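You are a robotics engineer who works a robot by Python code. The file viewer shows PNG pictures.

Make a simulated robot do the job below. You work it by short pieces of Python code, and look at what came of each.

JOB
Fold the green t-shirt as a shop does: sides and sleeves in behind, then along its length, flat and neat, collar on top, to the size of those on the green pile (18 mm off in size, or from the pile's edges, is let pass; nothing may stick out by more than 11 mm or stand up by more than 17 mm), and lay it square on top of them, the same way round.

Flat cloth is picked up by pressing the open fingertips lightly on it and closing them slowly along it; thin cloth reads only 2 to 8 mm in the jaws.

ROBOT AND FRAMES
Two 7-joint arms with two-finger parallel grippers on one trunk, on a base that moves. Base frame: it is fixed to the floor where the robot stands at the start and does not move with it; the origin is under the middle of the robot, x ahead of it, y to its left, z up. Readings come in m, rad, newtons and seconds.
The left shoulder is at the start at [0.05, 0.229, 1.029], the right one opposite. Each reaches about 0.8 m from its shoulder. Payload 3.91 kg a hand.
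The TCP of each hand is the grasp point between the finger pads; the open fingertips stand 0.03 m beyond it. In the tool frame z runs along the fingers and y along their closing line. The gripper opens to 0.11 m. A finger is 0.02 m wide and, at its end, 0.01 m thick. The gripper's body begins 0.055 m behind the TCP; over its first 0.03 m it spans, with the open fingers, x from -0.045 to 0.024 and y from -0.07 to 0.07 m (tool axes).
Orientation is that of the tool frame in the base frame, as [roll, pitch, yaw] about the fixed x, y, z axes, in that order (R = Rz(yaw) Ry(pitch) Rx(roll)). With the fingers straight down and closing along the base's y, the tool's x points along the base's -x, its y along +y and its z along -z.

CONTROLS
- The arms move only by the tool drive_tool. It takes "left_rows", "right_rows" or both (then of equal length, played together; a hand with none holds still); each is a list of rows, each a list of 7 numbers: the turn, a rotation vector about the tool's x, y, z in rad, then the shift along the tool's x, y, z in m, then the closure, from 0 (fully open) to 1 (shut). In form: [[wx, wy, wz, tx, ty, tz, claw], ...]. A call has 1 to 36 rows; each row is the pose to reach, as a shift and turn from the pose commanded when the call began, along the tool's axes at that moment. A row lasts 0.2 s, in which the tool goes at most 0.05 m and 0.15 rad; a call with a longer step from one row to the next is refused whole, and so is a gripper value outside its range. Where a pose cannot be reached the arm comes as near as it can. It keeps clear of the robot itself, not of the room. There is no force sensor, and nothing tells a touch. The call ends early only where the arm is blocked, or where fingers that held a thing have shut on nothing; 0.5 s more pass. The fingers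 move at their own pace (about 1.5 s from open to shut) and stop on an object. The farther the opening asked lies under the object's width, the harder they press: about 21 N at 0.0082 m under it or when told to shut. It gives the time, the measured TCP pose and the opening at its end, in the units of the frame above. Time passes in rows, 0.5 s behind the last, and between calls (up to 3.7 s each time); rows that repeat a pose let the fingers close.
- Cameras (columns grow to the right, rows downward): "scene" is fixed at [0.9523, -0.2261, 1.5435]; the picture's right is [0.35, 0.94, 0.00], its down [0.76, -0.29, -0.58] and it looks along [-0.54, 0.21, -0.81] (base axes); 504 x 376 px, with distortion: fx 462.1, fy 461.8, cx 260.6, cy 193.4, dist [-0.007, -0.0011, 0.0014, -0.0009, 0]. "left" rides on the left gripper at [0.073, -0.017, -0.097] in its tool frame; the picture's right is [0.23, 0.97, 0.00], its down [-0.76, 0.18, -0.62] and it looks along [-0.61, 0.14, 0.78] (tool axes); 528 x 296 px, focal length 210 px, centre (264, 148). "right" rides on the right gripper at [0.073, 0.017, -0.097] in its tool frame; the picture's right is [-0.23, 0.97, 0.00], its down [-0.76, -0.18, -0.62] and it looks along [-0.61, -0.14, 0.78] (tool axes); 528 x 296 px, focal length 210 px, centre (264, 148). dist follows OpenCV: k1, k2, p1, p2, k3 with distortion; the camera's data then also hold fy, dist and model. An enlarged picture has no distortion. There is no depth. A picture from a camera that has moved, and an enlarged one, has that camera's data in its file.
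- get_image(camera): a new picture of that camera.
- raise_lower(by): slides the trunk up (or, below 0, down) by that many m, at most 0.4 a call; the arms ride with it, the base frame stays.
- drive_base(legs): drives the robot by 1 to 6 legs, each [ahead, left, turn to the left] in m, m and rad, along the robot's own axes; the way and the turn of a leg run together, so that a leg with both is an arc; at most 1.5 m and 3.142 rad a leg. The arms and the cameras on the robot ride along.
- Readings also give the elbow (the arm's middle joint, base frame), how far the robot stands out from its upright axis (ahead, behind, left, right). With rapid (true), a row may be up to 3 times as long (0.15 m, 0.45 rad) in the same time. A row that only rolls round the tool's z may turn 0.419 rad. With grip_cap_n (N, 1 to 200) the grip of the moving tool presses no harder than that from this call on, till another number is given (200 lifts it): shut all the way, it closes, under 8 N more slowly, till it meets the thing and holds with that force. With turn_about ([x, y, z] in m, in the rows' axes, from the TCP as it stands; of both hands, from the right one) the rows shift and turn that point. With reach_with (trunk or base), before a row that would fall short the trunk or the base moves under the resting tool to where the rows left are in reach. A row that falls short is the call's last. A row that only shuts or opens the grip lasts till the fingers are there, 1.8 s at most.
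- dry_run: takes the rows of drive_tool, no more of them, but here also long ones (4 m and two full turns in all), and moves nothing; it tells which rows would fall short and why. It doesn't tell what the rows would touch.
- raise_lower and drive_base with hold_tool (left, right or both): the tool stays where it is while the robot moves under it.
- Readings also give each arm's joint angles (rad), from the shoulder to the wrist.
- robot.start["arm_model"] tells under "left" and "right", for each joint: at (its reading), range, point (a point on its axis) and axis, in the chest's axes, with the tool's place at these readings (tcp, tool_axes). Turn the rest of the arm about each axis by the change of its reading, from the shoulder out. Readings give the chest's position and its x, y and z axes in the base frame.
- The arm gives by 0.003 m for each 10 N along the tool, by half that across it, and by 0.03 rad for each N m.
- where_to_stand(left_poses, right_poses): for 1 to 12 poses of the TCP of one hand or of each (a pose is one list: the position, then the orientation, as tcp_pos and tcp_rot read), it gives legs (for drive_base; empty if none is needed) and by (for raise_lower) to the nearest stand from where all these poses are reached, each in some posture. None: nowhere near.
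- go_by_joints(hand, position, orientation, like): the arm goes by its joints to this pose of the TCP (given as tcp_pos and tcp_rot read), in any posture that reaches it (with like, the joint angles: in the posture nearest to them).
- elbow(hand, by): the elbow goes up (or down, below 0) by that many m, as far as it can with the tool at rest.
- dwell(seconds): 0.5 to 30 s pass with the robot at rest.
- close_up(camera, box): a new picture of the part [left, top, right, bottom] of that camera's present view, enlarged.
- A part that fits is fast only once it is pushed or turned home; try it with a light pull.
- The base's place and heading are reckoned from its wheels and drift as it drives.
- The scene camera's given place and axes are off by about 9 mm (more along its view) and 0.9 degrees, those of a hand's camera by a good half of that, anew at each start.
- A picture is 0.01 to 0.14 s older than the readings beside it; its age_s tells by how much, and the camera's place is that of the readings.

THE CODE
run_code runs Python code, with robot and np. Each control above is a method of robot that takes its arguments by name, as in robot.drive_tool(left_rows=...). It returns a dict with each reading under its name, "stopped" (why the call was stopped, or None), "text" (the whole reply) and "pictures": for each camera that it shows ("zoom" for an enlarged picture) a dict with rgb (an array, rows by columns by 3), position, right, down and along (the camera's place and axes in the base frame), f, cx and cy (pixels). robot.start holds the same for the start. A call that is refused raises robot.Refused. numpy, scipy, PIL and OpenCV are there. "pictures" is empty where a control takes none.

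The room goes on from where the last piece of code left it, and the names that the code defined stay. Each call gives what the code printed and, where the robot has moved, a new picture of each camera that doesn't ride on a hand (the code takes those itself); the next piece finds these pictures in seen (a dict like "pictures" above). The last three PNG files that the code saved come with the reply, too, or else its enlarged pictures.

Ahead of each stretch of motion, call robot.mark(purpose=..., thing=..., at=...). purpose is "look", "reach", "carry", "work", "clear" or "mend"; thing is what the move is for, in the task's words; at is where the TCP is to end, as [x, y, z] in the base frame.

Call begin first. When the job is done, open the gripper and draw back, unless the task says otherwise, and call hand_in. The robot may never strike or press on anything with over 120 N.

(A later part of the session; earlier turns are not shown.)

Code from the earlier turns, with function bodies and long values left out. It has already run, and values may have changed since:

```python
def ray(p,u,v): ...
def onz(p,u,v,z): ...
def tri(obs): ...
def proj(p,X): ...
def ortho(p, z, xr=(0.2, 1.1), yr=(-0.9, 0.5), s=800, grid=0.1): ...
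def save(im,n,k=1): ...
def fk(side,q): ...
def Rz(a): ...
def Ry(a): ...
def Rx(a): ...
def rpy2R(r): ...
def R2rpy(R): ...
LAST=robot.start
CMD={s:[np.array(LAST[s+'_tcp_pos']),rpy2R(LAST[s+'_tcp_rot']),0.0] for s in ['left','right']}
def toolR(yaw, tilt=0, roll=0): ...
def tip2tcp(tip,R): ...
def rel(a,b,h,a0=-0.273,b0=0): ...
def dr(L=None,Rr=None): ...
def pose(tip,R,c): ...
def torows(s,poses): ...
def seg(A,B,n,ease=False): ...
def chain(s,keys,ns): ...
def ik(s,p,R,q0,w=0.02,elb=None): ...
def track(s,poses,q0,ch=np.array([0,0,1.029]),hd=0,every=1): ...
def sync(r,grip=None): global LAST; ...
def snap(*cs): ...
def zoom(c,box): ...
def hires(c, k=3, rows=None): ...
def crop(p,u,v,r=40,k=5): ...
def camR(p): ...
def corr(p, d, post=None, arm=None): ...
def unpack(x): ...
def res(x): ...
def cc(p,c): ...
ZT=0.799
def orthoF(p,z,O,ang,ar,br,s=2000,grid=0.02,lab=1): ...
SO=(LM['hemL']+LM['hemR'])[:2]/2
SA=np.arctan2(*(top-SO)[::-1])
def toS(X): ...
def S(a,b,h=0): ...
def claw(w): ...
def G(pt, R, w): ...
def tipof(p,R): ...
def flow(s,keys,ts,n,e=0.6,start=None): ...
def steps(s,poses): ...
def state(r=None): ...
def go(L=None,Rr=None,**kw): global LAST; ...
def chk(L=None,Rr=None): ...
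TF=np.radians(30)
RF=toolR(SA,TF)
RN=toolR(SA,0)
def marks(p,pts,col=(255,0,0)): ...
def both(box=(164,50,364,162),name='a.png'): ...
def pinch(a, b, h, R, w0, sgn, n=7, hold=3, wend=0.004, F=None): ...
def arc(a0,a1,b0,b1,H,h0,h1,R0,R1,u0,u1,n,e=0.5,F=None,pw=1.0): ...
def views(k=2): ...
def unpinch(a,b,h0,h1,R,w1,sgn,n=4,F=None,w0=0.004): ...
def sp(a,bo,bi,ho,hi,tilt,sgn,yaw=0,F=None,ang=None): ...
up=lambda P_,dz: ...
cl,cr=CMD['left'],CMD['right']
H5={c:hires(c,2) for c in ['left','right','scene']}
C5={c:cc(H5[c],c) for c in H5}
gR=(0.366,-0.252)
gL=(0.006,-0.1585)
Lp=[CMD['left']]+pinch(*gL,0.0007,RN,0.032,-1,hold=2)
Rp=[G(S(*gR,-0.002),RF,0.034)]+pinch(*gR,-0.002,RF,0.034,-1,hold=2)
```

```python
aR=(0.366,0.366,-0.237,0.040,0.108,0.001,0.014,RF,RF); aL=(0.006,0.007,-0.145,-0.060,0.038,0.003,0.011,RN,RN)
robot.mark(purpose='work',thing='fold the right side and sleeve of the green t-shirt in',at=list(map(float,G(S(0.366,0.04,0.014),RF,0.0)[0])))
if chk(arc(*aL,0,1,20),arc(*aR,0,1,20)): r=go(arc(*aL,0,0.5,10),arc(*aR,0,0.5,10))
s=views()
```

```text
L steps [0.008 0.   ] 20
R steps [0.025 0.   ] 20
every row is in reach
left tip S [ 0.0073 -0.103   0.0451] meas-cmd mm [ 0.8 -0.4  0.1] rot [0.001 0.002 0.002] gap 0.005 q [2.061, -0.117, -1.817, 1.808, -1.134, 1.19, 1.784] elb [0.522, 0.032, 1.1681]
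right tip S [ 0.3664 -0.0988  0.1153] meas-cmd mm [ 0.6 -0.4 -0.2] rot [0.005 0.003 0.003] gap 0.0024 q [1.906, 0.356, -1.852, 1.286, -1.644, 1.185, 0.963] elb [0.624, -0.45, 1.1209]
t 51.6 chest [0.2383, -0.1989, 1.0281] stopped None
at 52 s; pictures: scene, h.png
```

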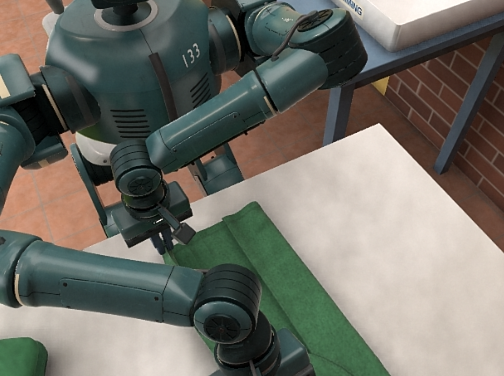

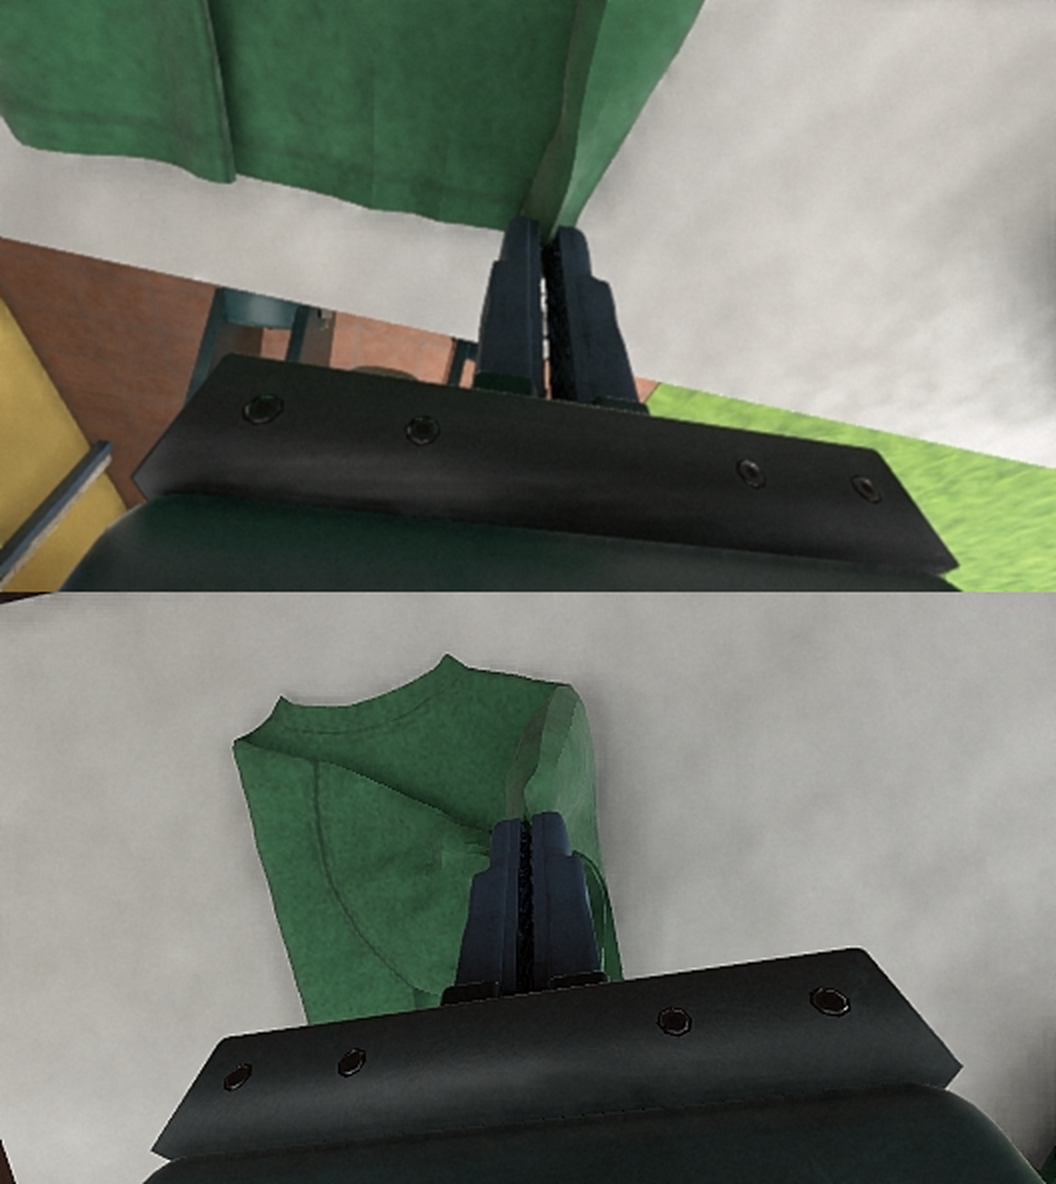

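```python
r=go(arc(*aL,0.5,1,11),arc(*aR,0.5,1,11))
H6={c:hires(c,2) for c in ['left','right','scene']}; C6={c:cc(H6[c],c) for c in H6}
save(np.hstack([orthoF(C6[c],ZT+0.006,SO,SA,(-0.05,0.53),(-0.14,0.14),s=1600) for c in ['scene','right','left']]),'s.png')
both(box=(134,0,394,170))
```

```text
left tip S [ 0.007  -0.06    0.0117] meas-cmd mm [-0.1 -0.1  0.7] rot [0.001 0.002 0.002] gap 0.005 q [2.044, -0.026, -1.92, 1.963, -1.223, 1.087, 1.824] elb [0.5231, 0.061, 1.165]
right tip S [0.3657 0.0396 0.0139] meas-cmd mm [-0.4 -0.5 -0.1] rot [ 0.001 -0.005  0.004] gap 0.0024 q [1.702, -0.045, -1.904, 0.991, -1.758, 1.1, 1.14] elb [0.626, -0.3249, 1.063]
t 54.6 chest [0.2382, -0.1989, 1.0297] stopped None
at 55 s; pictures: scene, s.png, a.png
```

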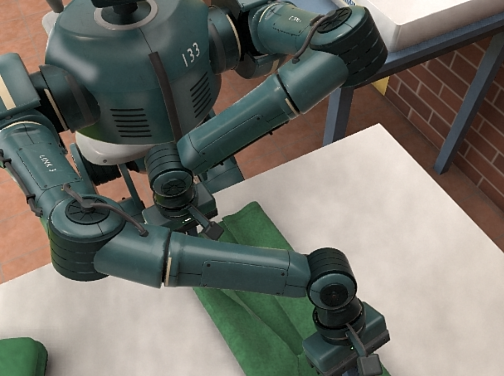

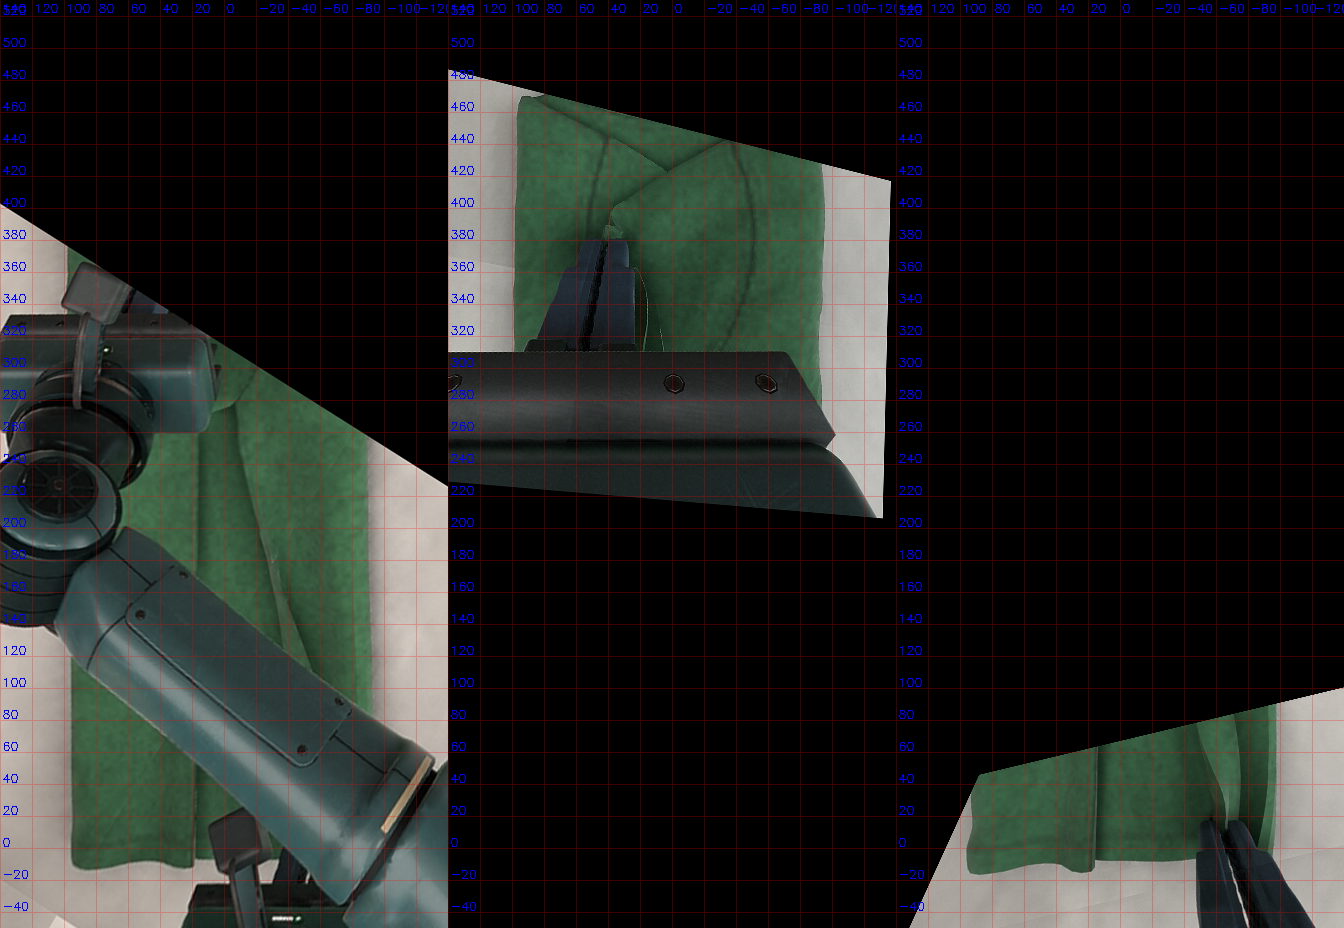

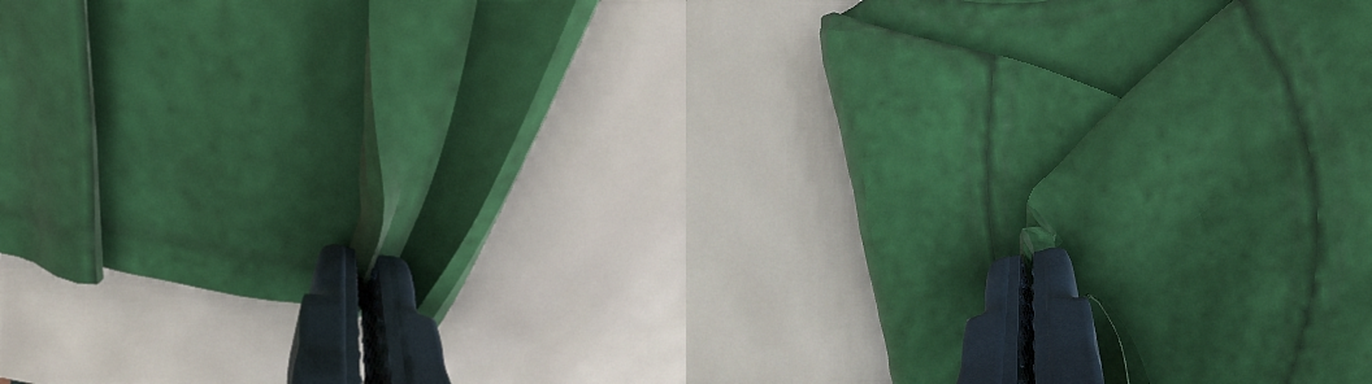

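```python
Lp=unpinch(0.007,-0.060,0.011,0.013,RN,0.02,-1,n=3); Rp=unpinch(0.366,0.040,0.014,0.016,RF,0.02,-1,n=3)
L0=sp(0.04,-0.090,-0.087,0.004,0.0085,0,-1); R0=sp(0.36,-0.014,-0.011,0.003,0.011,TF,-1)
Lp+=flow('left',[up(Lp[-1],0.022),up(L0,0.035)],[0.45,1],7,e=0.6,start=Lp[-1]); Rp+=flow('right',[up(Rp[-1],0.025),up(R0,0.04)],[0.45,1],7,e=0.6,start=Rp[-1])
robot.mark(purpose='clear',thing='let go of the folded right side of the green t-shirt',at=list(map(float,Rp[-1][0])))
if chk(Lp,Rp): r=go(Lp,Rp)
H6={c:hires(c,2) for c in ['left','right','scene']}; C6={c:cc(H6[c],c) for c in H6}
save(np.hstack([orthoF(C6[c],ZT+0.009,SO,SA,(-0.05,0.53),(-0.14,0.14),s=1600) for c in ['scene','right','left']]),'s.png')
both(box=(134,0,394,170))
```

```text
L steps [0.016 0.047] 10
R steps [0.02  0.047] 10
every row is in reach
left tip S [ 0.0402 -0.0887  0.0411] meas-cmd mm [ 0.1 -0.1  0.8] rot [-0.003  0.004  0.001] gap 0.0022 q [2.051, -0.161, -1.874, 1.665, -1.08, 1.319, 1.658] elb [0.5241, 0.0191, 1.1629]
right tip S [ 0.3602 -0.0127  0.0444] meas-cmd mm [ 0.2 -0.1  0. ] rot [-0.    -0.002  0.003] gap 0.0029 q [1.775, 0.216, -1.876, 1.255, -1.716, 1.014, 1.168] elb [0.6349, -0.405, 1.085]
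t 57.1 chest [0.2383, -0.1984, 1.0286] stopped None
at 57 s; pictures: scene, s.png, a.png
```

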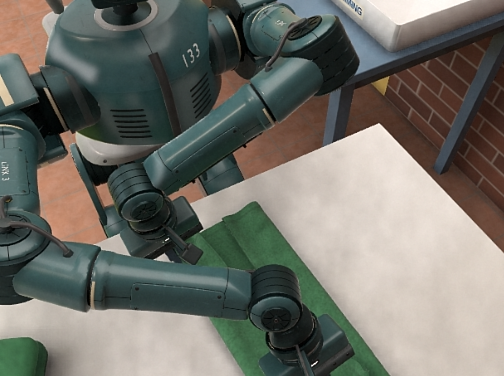

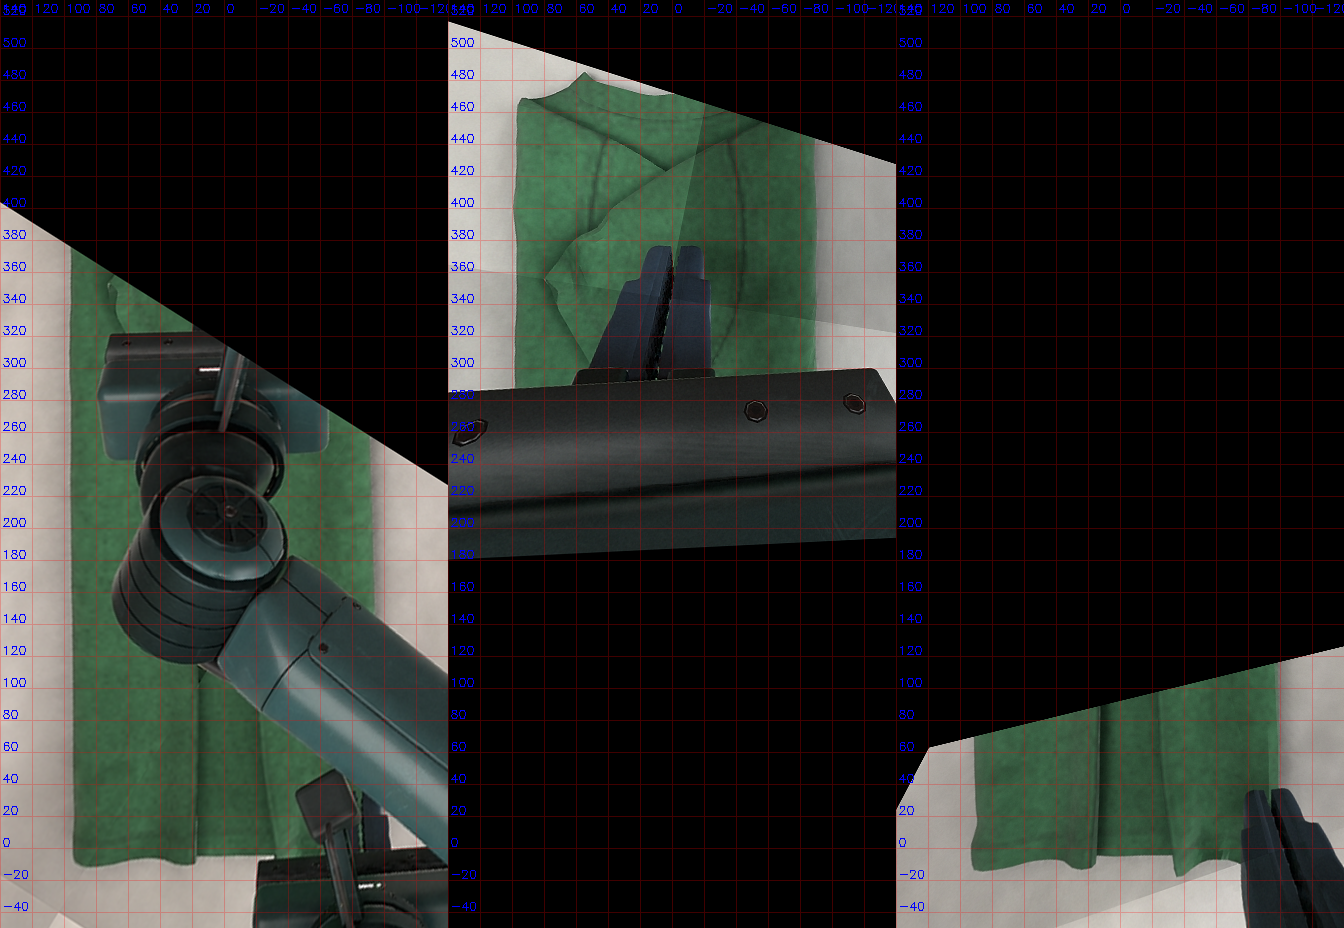

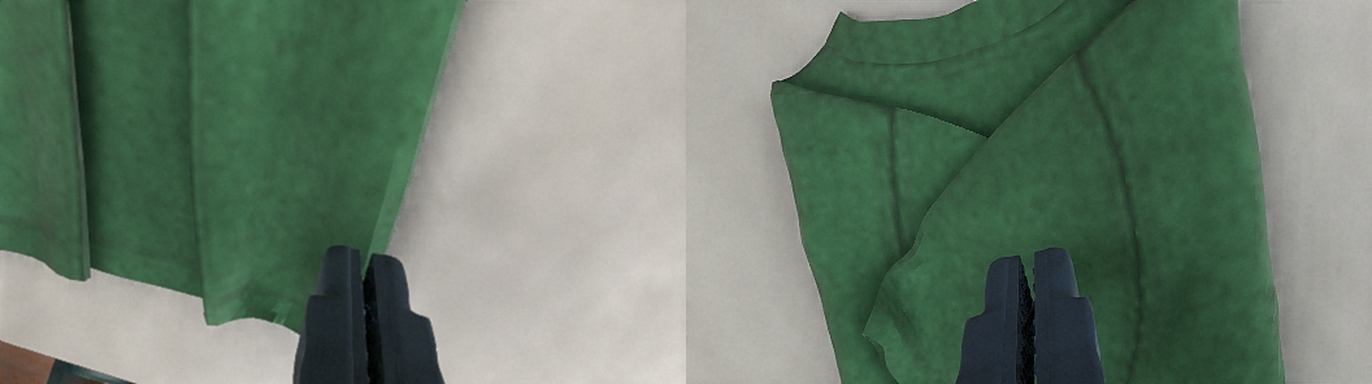

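```python
def RH(s,sig,tau=0,ang=None):
    ang=SA if ang is None else ang
    return Rz(ang)@Ry(-tau)@toolR(-np.pi/2 if s=='left' else np.pi/2,sig)
def G2(pt,R,w,ex=-0.0095):
    return (np.array(pt,float)-R@np.array([ex,0,0.03]),R,claw(w))
for sg in [10,15,20]:
    SG=np.radians(sg); print('splay',sg)
    Lp=flow('left',[G(S(0.035,-0.02,0.10),toolR(SA-0.5,0.1),0.02),G(S(0.02,0.075,0.06),RH('left',SG),0.036)],[0.45,1],18,e=0.6)
    Rp=flow('right',[G(S(0.27,-0.09,0.11),toolR(SA+0.5,0.4),0.02),G(S(0.10,-0.12,0.11),toolR(SA+1.2,0.3),0.036),G(S(0.02,-0.075,0.06),RH('right',SG),0.036)],[0.35,0.7,1],18,e=0.6)
    Lq=seg(Lp[-1],G(S(0.02,0.072,0.0),RH('left',SG),0.036),3); Rq=seg(Rp[-1],G(S(0.02,-0.072,0.0),RH('right',SG),0.036),3)
    chk(Lp+Lq,Rp+Rq)
```

```text
splay 10
L steps [0.02  0.137] 21
R steps [0.038 0.154] 21
every row is in reach
splay 15
L steps [0.02  0.138] 21
R steps [0.038 0.154] 21
every row is in reach
splay 20
L steps [0.02 0.14] 21
R steps [0.038 0.155] 21
every row is in reach
at 57 s; pictures: scene
```

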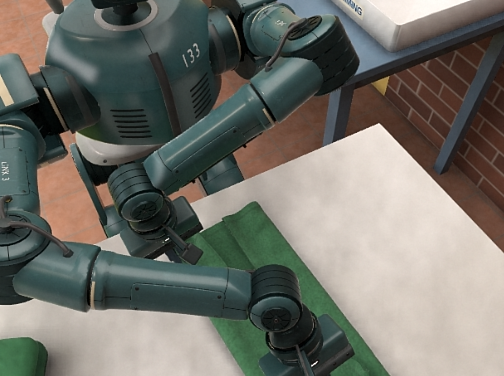

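```python
SG=np.radians(20); RHL=RH('left',SG); RHR=RH('right',SG)
Lp=flow('left',[G(S(0.035,0.0,0.10),toolR(SA-0.55,0.12),0.02),G(S(0.02,0.076,0.055),RHL,0.036)],[0.42,1],20,e=0.5)
Rp=flow('right',[G(S(0.27,-0.09,0.11),toolR(SA+0.5,0.45),0.02),G(S(0.10,-0.125,0.11),toolR(SA+1.15,0.37),0.036),G(S(0.02,-0.076,0.055),RHR,0.036)],[0.35,0.7,1],20,e=0.5)
def camgap(Lp,Rp):
    return min(np.linalg.norm((a[0]+a[1]@np.array([0.0815,-0.019,-0.108]))-(b[0]+b[1]@np.array([0.0815,0.019,-0.108]))) for a,b in zip(Lp,Rp))
print('camera centres at least',camgap(Lp,Rp))
robot.mark(purpose='reach',thing='hem of the green t-shirt',at=list(map(float,G(S(0.02,0.072,0),RHL,0.036)[0])))
if chk(Lp,Rp) and camgap(Lp,Rp)>0.06: r=go(Lp,Rp)
H7={c:hires(c,2) for c in ['left','right','scene']}; C7={c:cc(H7[c],c) for c in H7}
save(np.hstack([orthoF(C7[c],ZT+0.005,SO,SA,(-0.12,0.5),(-0.14,0.14),s=1600) for c in ['scene','left','right']]),'s.png')
s=views()
```

```text
camera centres at least 0.0753735025748492
L steps [0.014 0.11 ] 20
R steps [0.033 0.122] 20
every row is in reach
left tip S [0.02   0.0754 0.0553] meas-cmd mm [ 0.1 -0.7  0.3] rot [ 0.002 -0.001  0.002] gap 0.036 q [1.868, 0.799, -1.726, 2.393, -1.389, 1.114, 0.005] elb [0.4229, 0.282, 1.093]
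right tip S [ 0.0195 -0.0763  0.0548] meas-cmd mm [-0.6 -0.5 -0.2] rot [ 0.003 -0.003 -0.002] gap 0.036 q [1.868, 0.826, -1.73, 2.396, -1.381, 1.115, -0.033] elb [0.5819, -0.585, 1.091]
t 61.4 chest [0.2382, -0.1987, 1.0287] stopped None
at 61 s; pictures: scene, s.png, h.png
```

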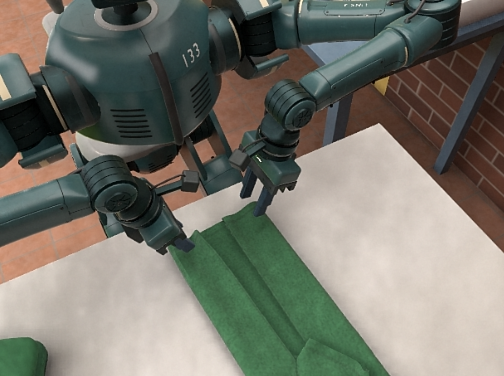

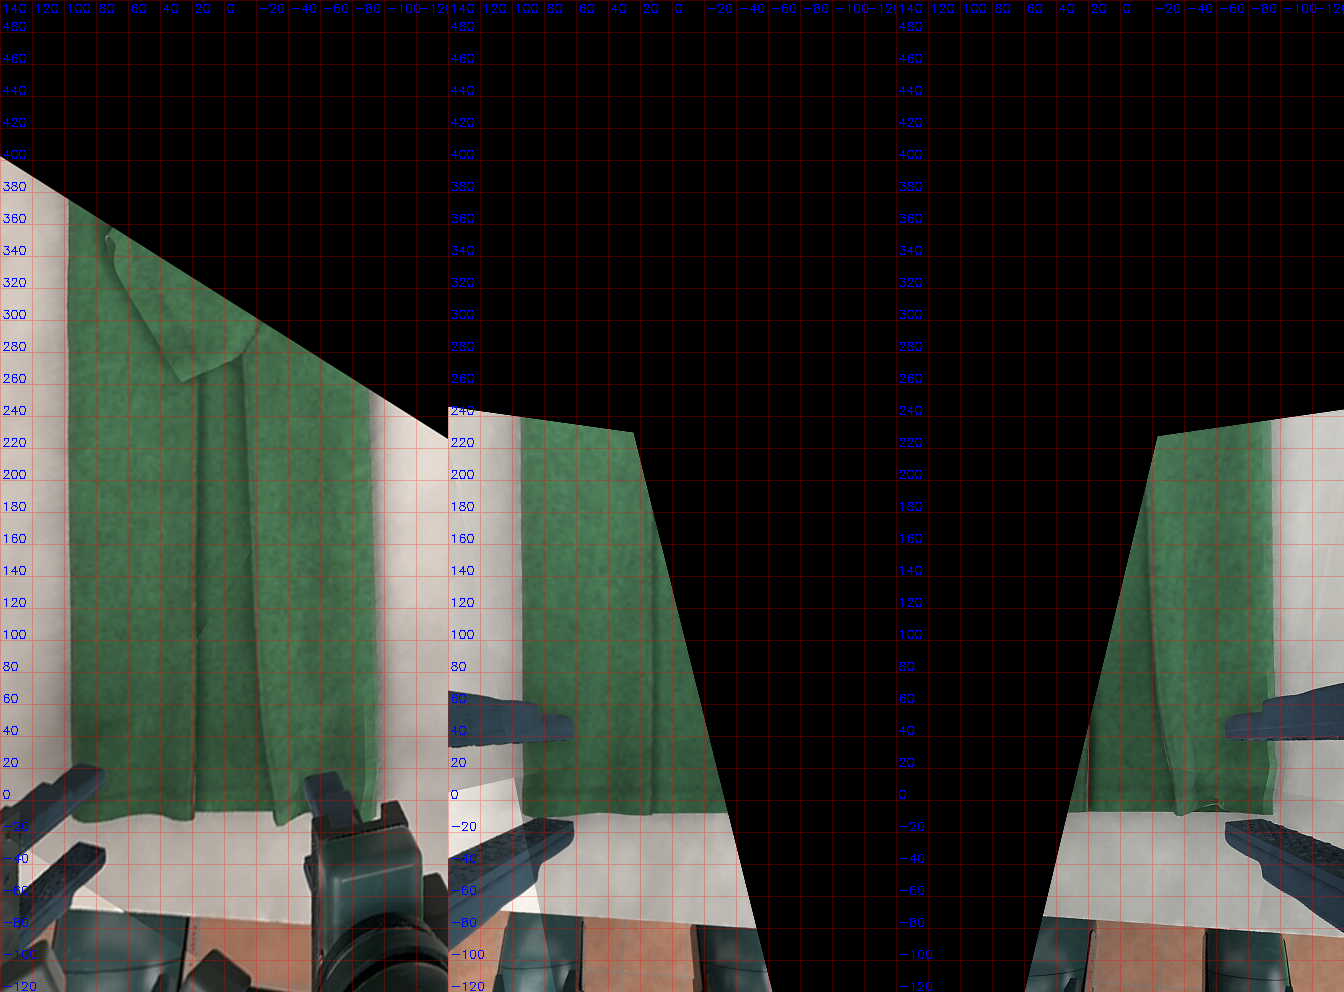

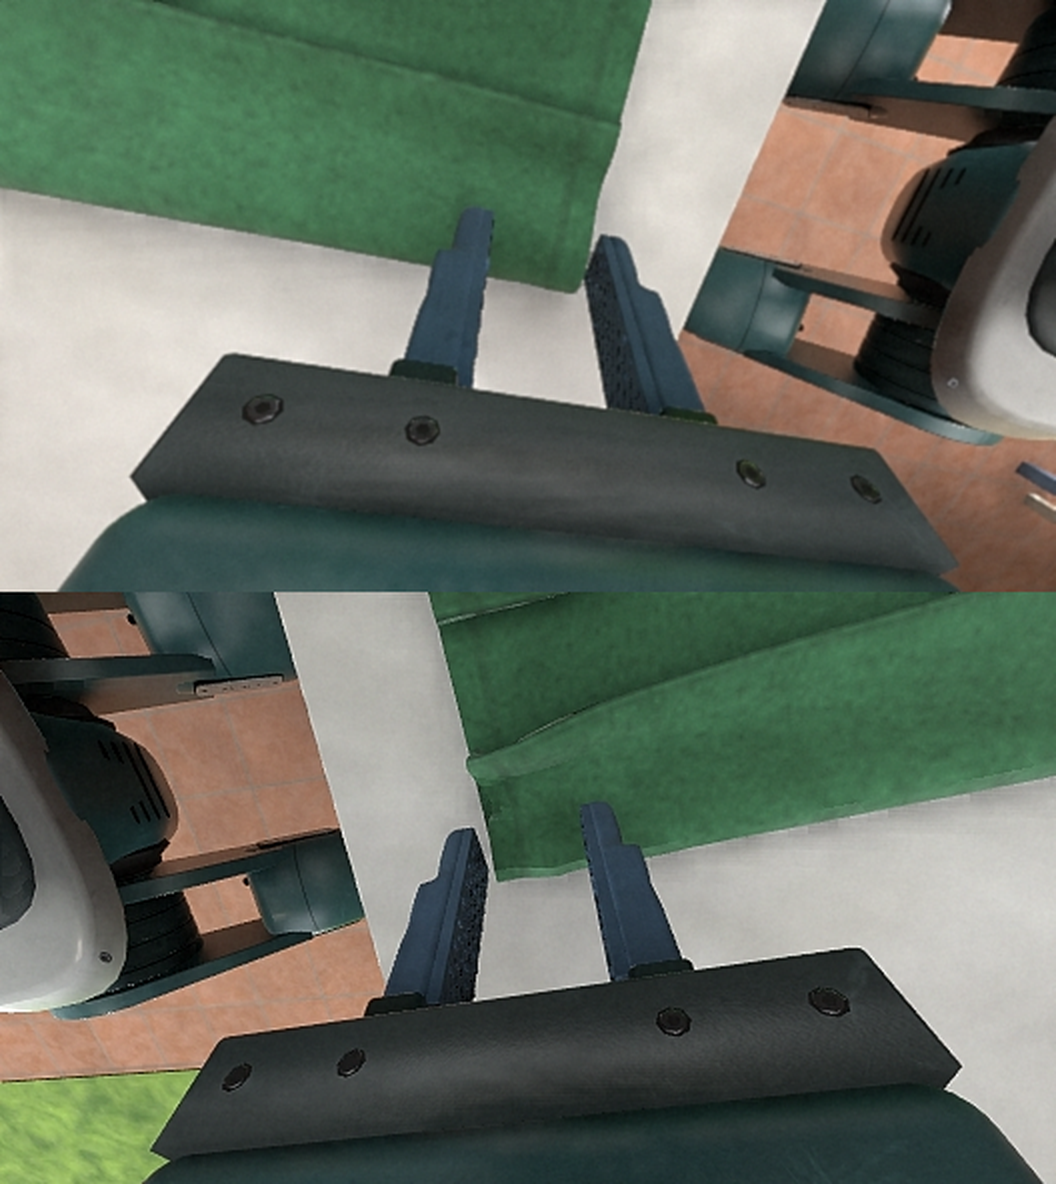

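```python
Lp=flow('left',[G(S(0.017,0.071,0.002),RHL,0.036)],[1],7,e=1); Rp=flow('right',[G(S(0.017,-0.071,0.002),RHR,0.036)],[1],7,e=1)
r=go(Lp,Rp)
both()
```

```text
left tip S [0.017  0.0709 0.0058] meas-cmd mm [-0.1 -0.1  3.8] rot [ 0.001 -0.004  0.004] gap 0.036 q [1.772, 0.766, -1.838, 2.403, -1.592, 1.031, 0.065] elb [0.436, 0.2771, 1.0712]
right tip S [ 0.0172 -0.0711  0.0046] meas-cmd mm [ 0.  -0.2  2.6] rot [ 0.004 -0.005 -0.003] gap 0.036 q [1.754, 0.792, -1.827, 2.405, -1.588, 1.04, 0.026] elb [0.593, -0.5749, 1.0669]
t 63.0 chest [0.2377, -0.1988, 1.0294] stopped None
at 63 s; pictures: scene, a.png
```

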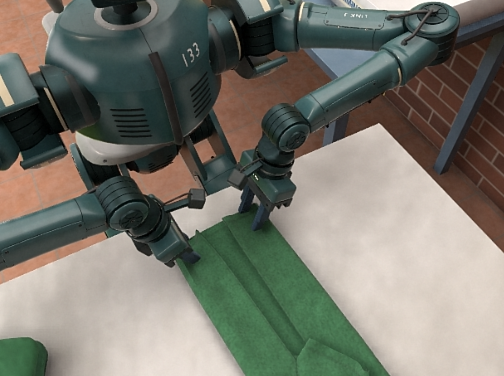

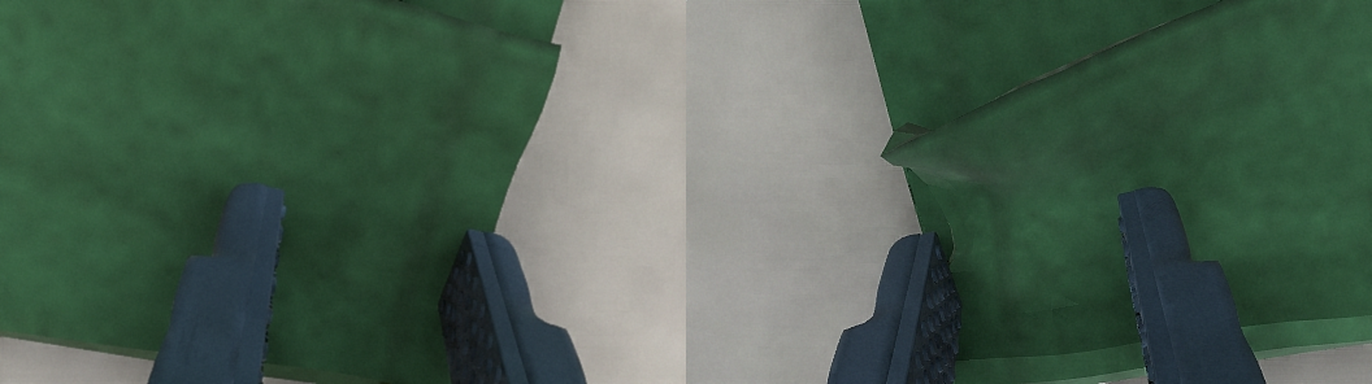

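```python
def pinchA(a,b,h,R,w0,n=7,hold=2,wend=0.009):
    o=[]
    for i in range(1,n+1):
        w=w0*(1-i/n); o.append(G(S(a+(w0-max(w,wend))/2,b,h),R,w))
    return o+[o[-1]]*hold
r=go(pinchA(0.017,0.071,0.003,RHL,0.036),pinchA(0.017,-0.071,0.002,RHR,0.036))
both(); save(zoom('scene',[160,180,290,280])['rgb'],'s.png',2)
```

```text
left tip S [0.0298 0.07   0.0059] meas-cmd mm [-0.6 -1.   2.9] rot [-0.005 -0.001  0.   ] gap 0.007 q [1.765, 0.766, -1.829, 2.356, -1.56, 1.031, 0.007] elb [0.437, 0.276, 1.069]
right tip S [ 0.0299 -0.0708  0.0043] meas-cmd mm [-0.6 -0.1  2.3] rot [ 0.005 -0.001 -0.002] gap 0.0072 q [1.747, 0.789, -1.82, 2.358, -1.562, 1.042, -0.024] elb [0.594, -0.575, 1.0649]
t 70.0 chest [0.2376, -0.1988, 1.029] stopped None
at 70 s; pictures: scene, a.png, s.png
```

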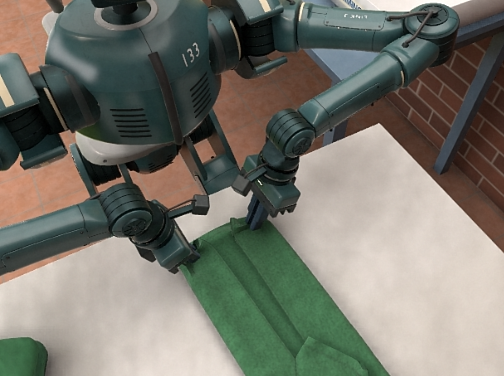

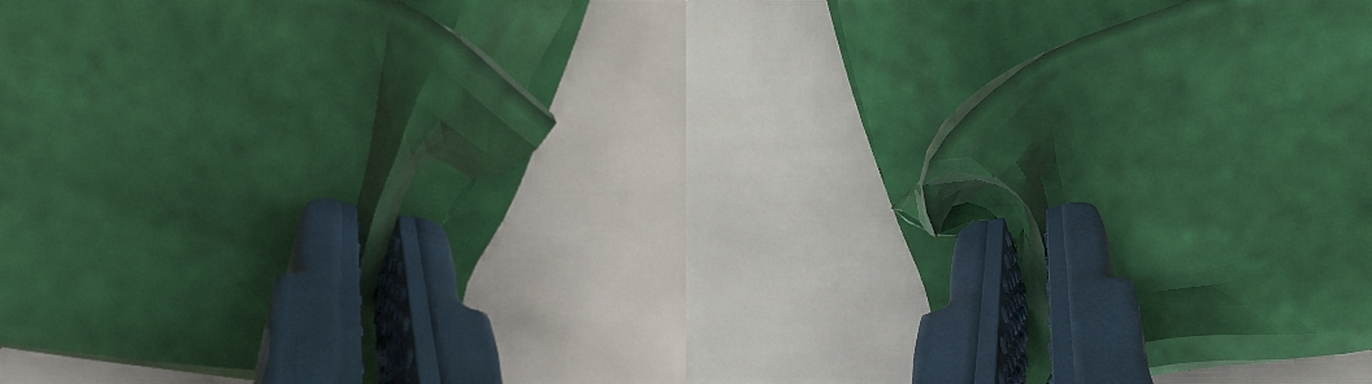

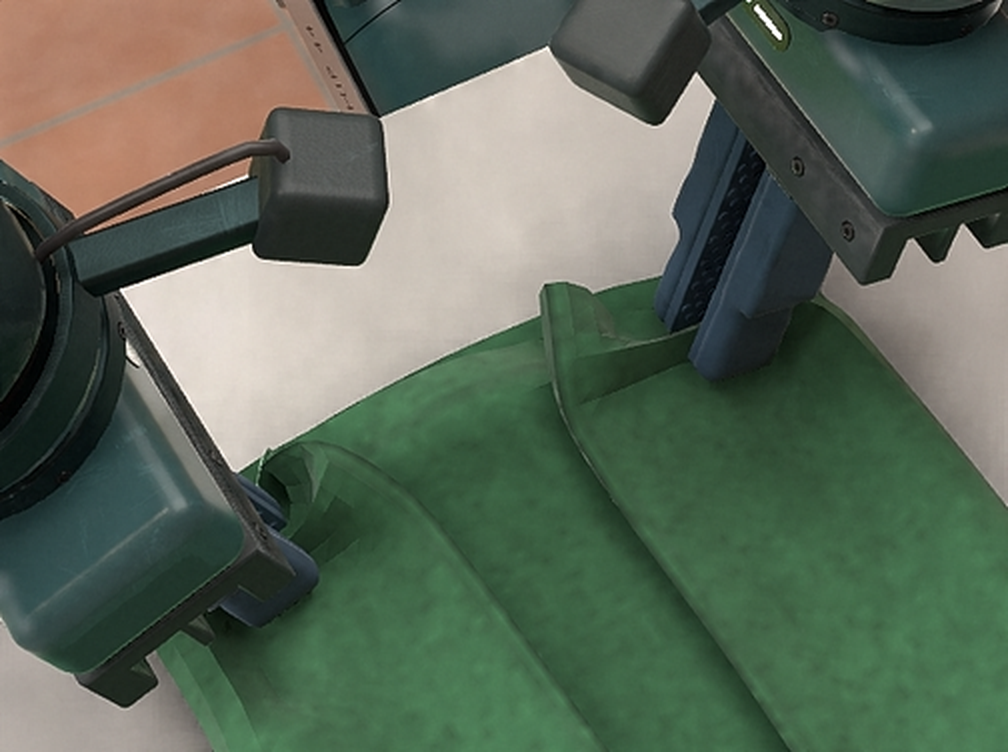

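```python
print([toS(tipof(*CMD[s][:2])) for s in CMD],[CMD[s][2] for s in CMD])
Lp=flow('left',[G(S(0.028,0.071,0.085),RHL,0)],[1],8,e=1); Rp=flow('right',[G(S(0.028,-0.071,0.085),RHR,0)],[1],8,e=1)
robot.mark(purpose='work',thing='lift the hem and draw the green t-shirt nearer for the length fold',at=list(map(float,G(S(-0.25,0.071,0.085),RHL,0)[0])))
if chk(Lp,Rp): r=go(Lp,Rp)
s=views(); save(zoom('scene',[120,150,420,376])['rgb'],'s.png',2)
```

```text
[array([0.0305, 0.071 , 0.003 ]), array([ 0.0305, -0.071 ,  0.002 ])] [1.0, 1.0]
L steps [0.015 0.   ] 8
R steps [0.015 0.   ] 8
every row is in reach
left tip S [0.0283 0.071  0.0855] meas-cmd mm [0.4 0.1 0.5] rot [-0.002  0.001 -0.   ] gap 0.0062 q [1.929, 0.784, -1.676, 2.335, -1.269, 1.155, -0.04] elb [0.422, 0.278, 1.108]
right tip S [ 0.0281 -0.0712  0.0854] meas-cmd mm [ 0.1 -0.2  0.4] rot [ 0.003 -0.001 -0.002] gap 0.0029 q [1.915, 0.806, -1.663, 2.339, -1.269, 1.168, -0.065] elb [0.582, -0.5799, 1.1041]
t 72.0 chest [0.2386, -0.1988, 1.0281] stopped None
at 72 s; pictures: scene, h.png, s.png
```

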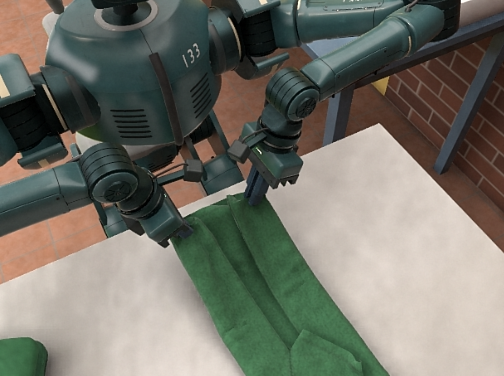

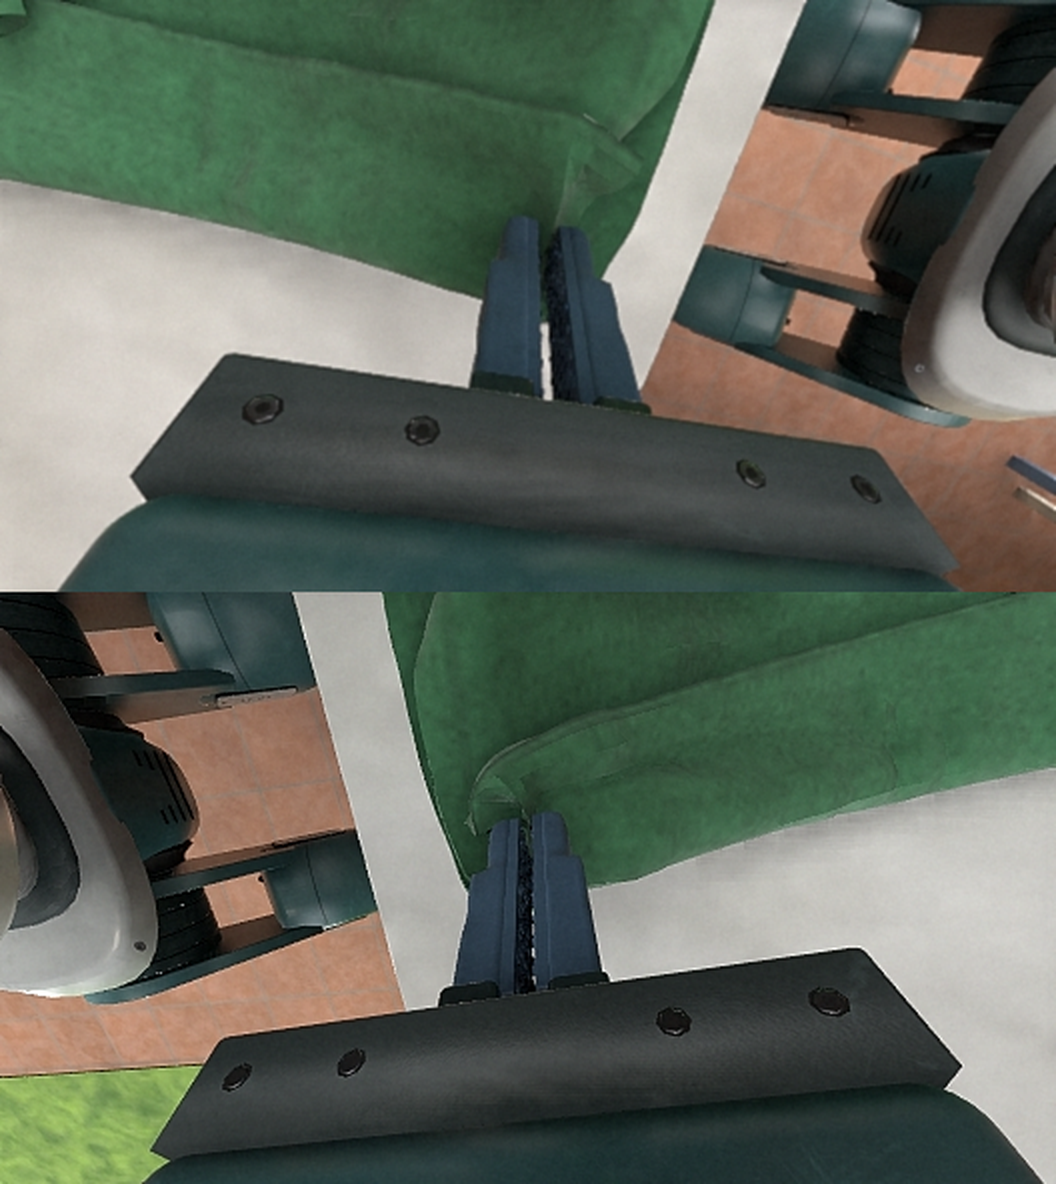

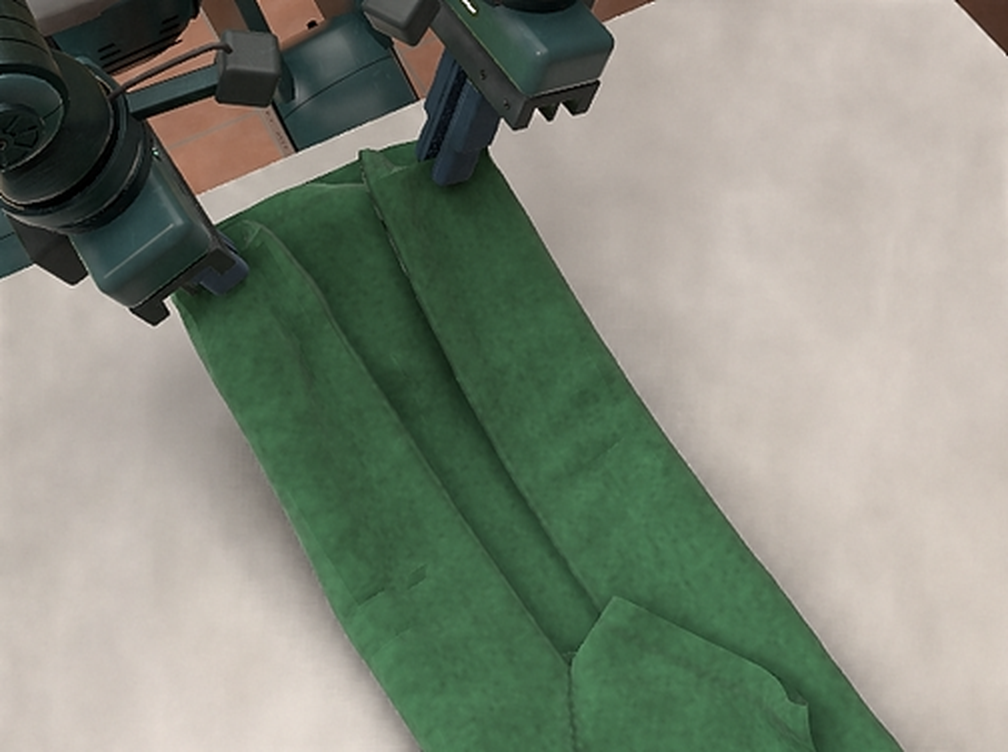

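```python
def basemove(legs,**kw):
    global LAST
    b0=np.array(LAST['chest position']); A0=np.array(LAST['chest axes']).T
    off={s:(CMD[s][0]-np.array(LAST[s+'_tcp_pos']),CMD[s][1]@rpy2R(LAST[s+'_tcp_rot']).T) for s in CMD}
    r=robot.drive_base(legs=legs,**kw); LAST=r
    for s in CMD: CMD[s]=[np.array(r[s+'_tcp_pos'])+off[s][0],off[s][1]@rpy2R(r[s+'_tcp_rot']),CMD[s][2]]
    state(r); print(r['robot x, y, heading']); return r
r=basemove([[-0.27,-0.002,0.0]])
H8=hires('scene',2); save(orthoF(cc(H8,'scene'),ZT+0.005,SO,SA,(-0.3,0.3),(-0.2,0.2),s=1600),'s.png')
s=views()
```

```text
left tip S [-0.2445  0.0704  0.0855] meas-cmd mm [0.4 0.1 0.5] rot [-0.002  0.001 -0.   ] gap 0.0062 q [1.929, 0.782, -1.676, 2.335, -1.271, 1.155, -0.038] elb [0.1528, 0.225, 1.1081]
right tip S [-0.244  -0.0714  0.0851] meas-cmd mm [ 0.1 -0.2  0.4] rot [ 0.003 -0.001 -0.002] gap 0.0029 q [1.915, 0.806, -1.663, 2.339, -1.271, 1.168, -0.066] elb [0.316, -0.633, 1.1031]
t 74.3 chest [-0.0291, -0.2525, 1.0282] stopped None
[-0.0259, -0.2516, 0.194]
at 74 s; pictures: scene, s.png, h.png
```

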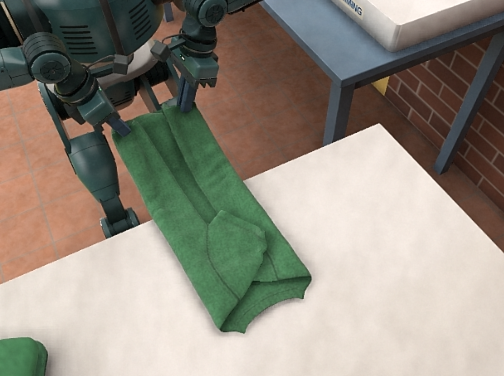

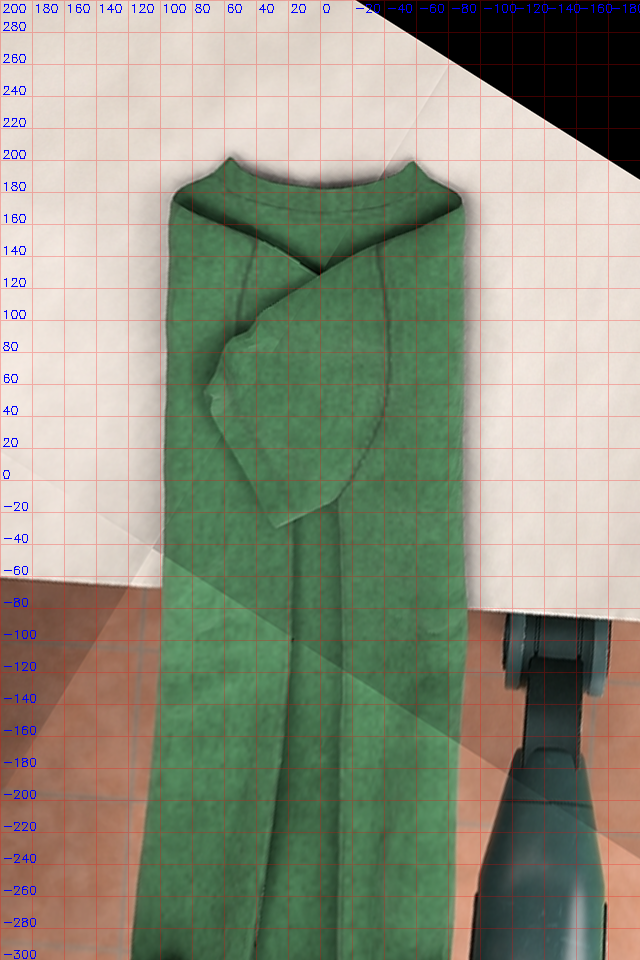

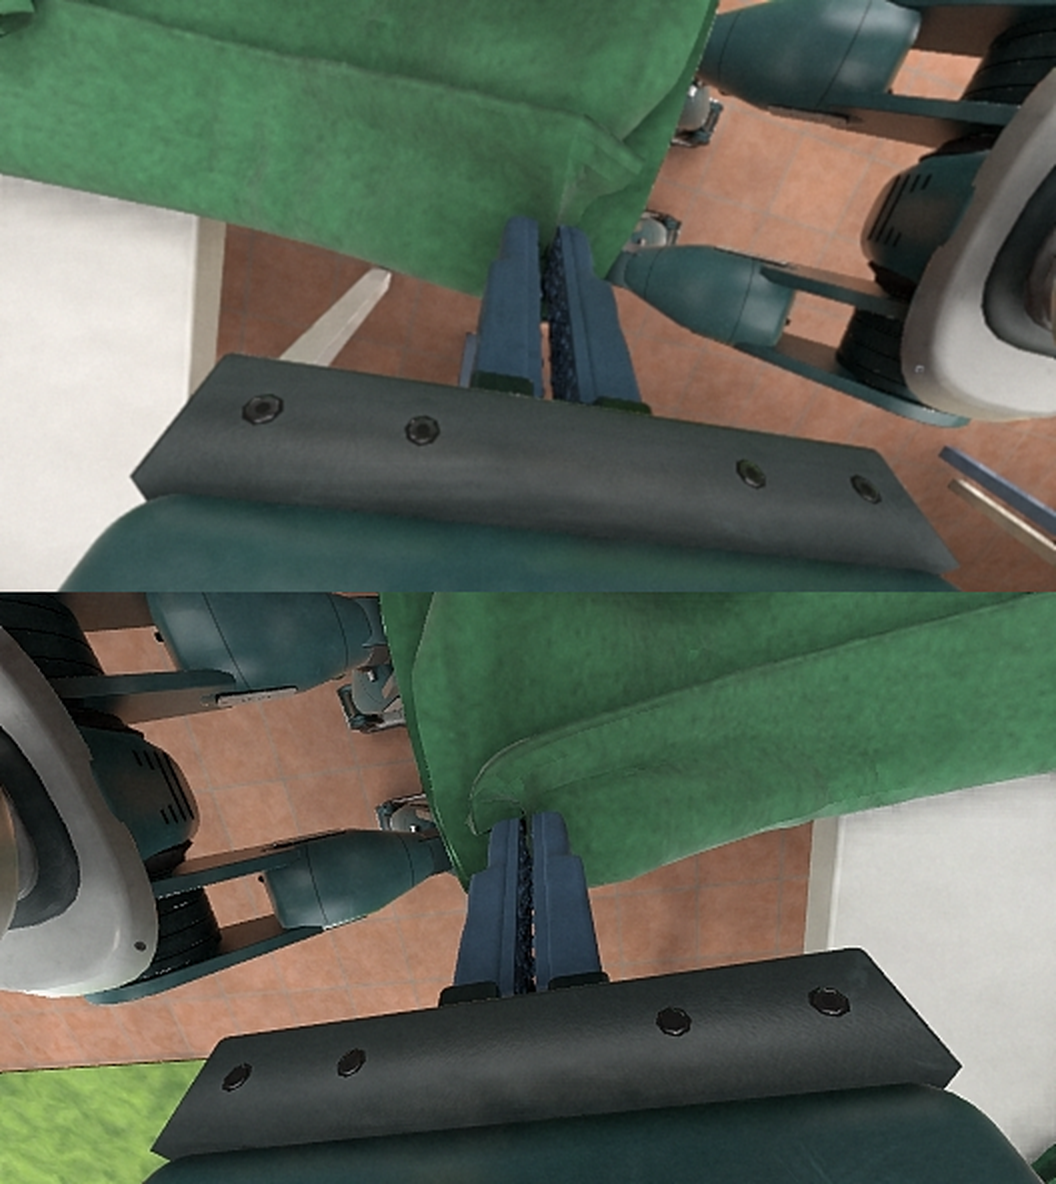

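```python
def pair(a,h,sig=SG,tau=0,w=0,b=0.071,db=0,F=None,ang=None):
    F=F or S
    return G2(F(a,b+db,h),RH('left',sig,tau,ang),w),G2(F(a,-b+db,h),RH('right',sig,tau,ang),w)
def pflow(keys,ts,n,e=0.6):
    return flow('left',[k[0] for k in keys],ts,n,e),flow('right',[k[1] for k in keys],ts,n,e)
Lp,Rp=pflow([pair(-0.260,0.16)],[1],8,e=1)
robot.mark(purpose='work',thing='fold the green t-shirt along its length, hem to collar',at=list(map(float,pair(0.095,0.02)[0][0])))
if chk(Lp,Rp): r=go(Lp,Rp)
H8=hires('scene',3); save(orthoF(cc(H8,'scene'),ZT+0.005,SO,SA,(-0.2,0.22),(-0.2,0.2),s=2000),'s.png')
for s,y in [('left',1),('right',-1)]:
    p,R,_=CMD[s]; print(s,[np.round(proj(cc(H8,'scene'),p+R@np.array([x,-y*(LAST[s+'_finger_gap']/2+0.01),0.03])),1) for x in (0.0095,-0.0095)])
save(H8['rgb'][100:520,250:750],'a.png',2)
```

```text
L steps [0.014 0.001] 8
R steps [0.014 0.001] 8
every row is in reach
left tip S [-0.26    0.0713  0.1609] meas-cmd mm [0.  0.3 0.9] rot [-0.002  0.001  0.004] gap 0.0062 q [2.054, 0.78, -1.51, 2.281, -1.035, 1.293, -0.037] elb [0.14, 0.2218, 1.1381]
right tip S [-0.2603 -0.071   0.1606] meas-cmd mm [-0.2 -0.2  0.6] rot [0.004 0.001 0.002] gap 0.0029 q [2.042, 0.799, -1.499, 2.288, -1.035, 1.304, -0.052] elb [0.3041, -0.6333, 1.1341]
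t 76.3 chest [-0.0294, -0.2526, 1.0282] stopped None
left [array([508.5, 225.5]), array([535.6, 223.5])]
right [array([348.1, 287. ]), array([323.2, 306. ])]
at 76 s; pictures: scene, s.png, a.png
```

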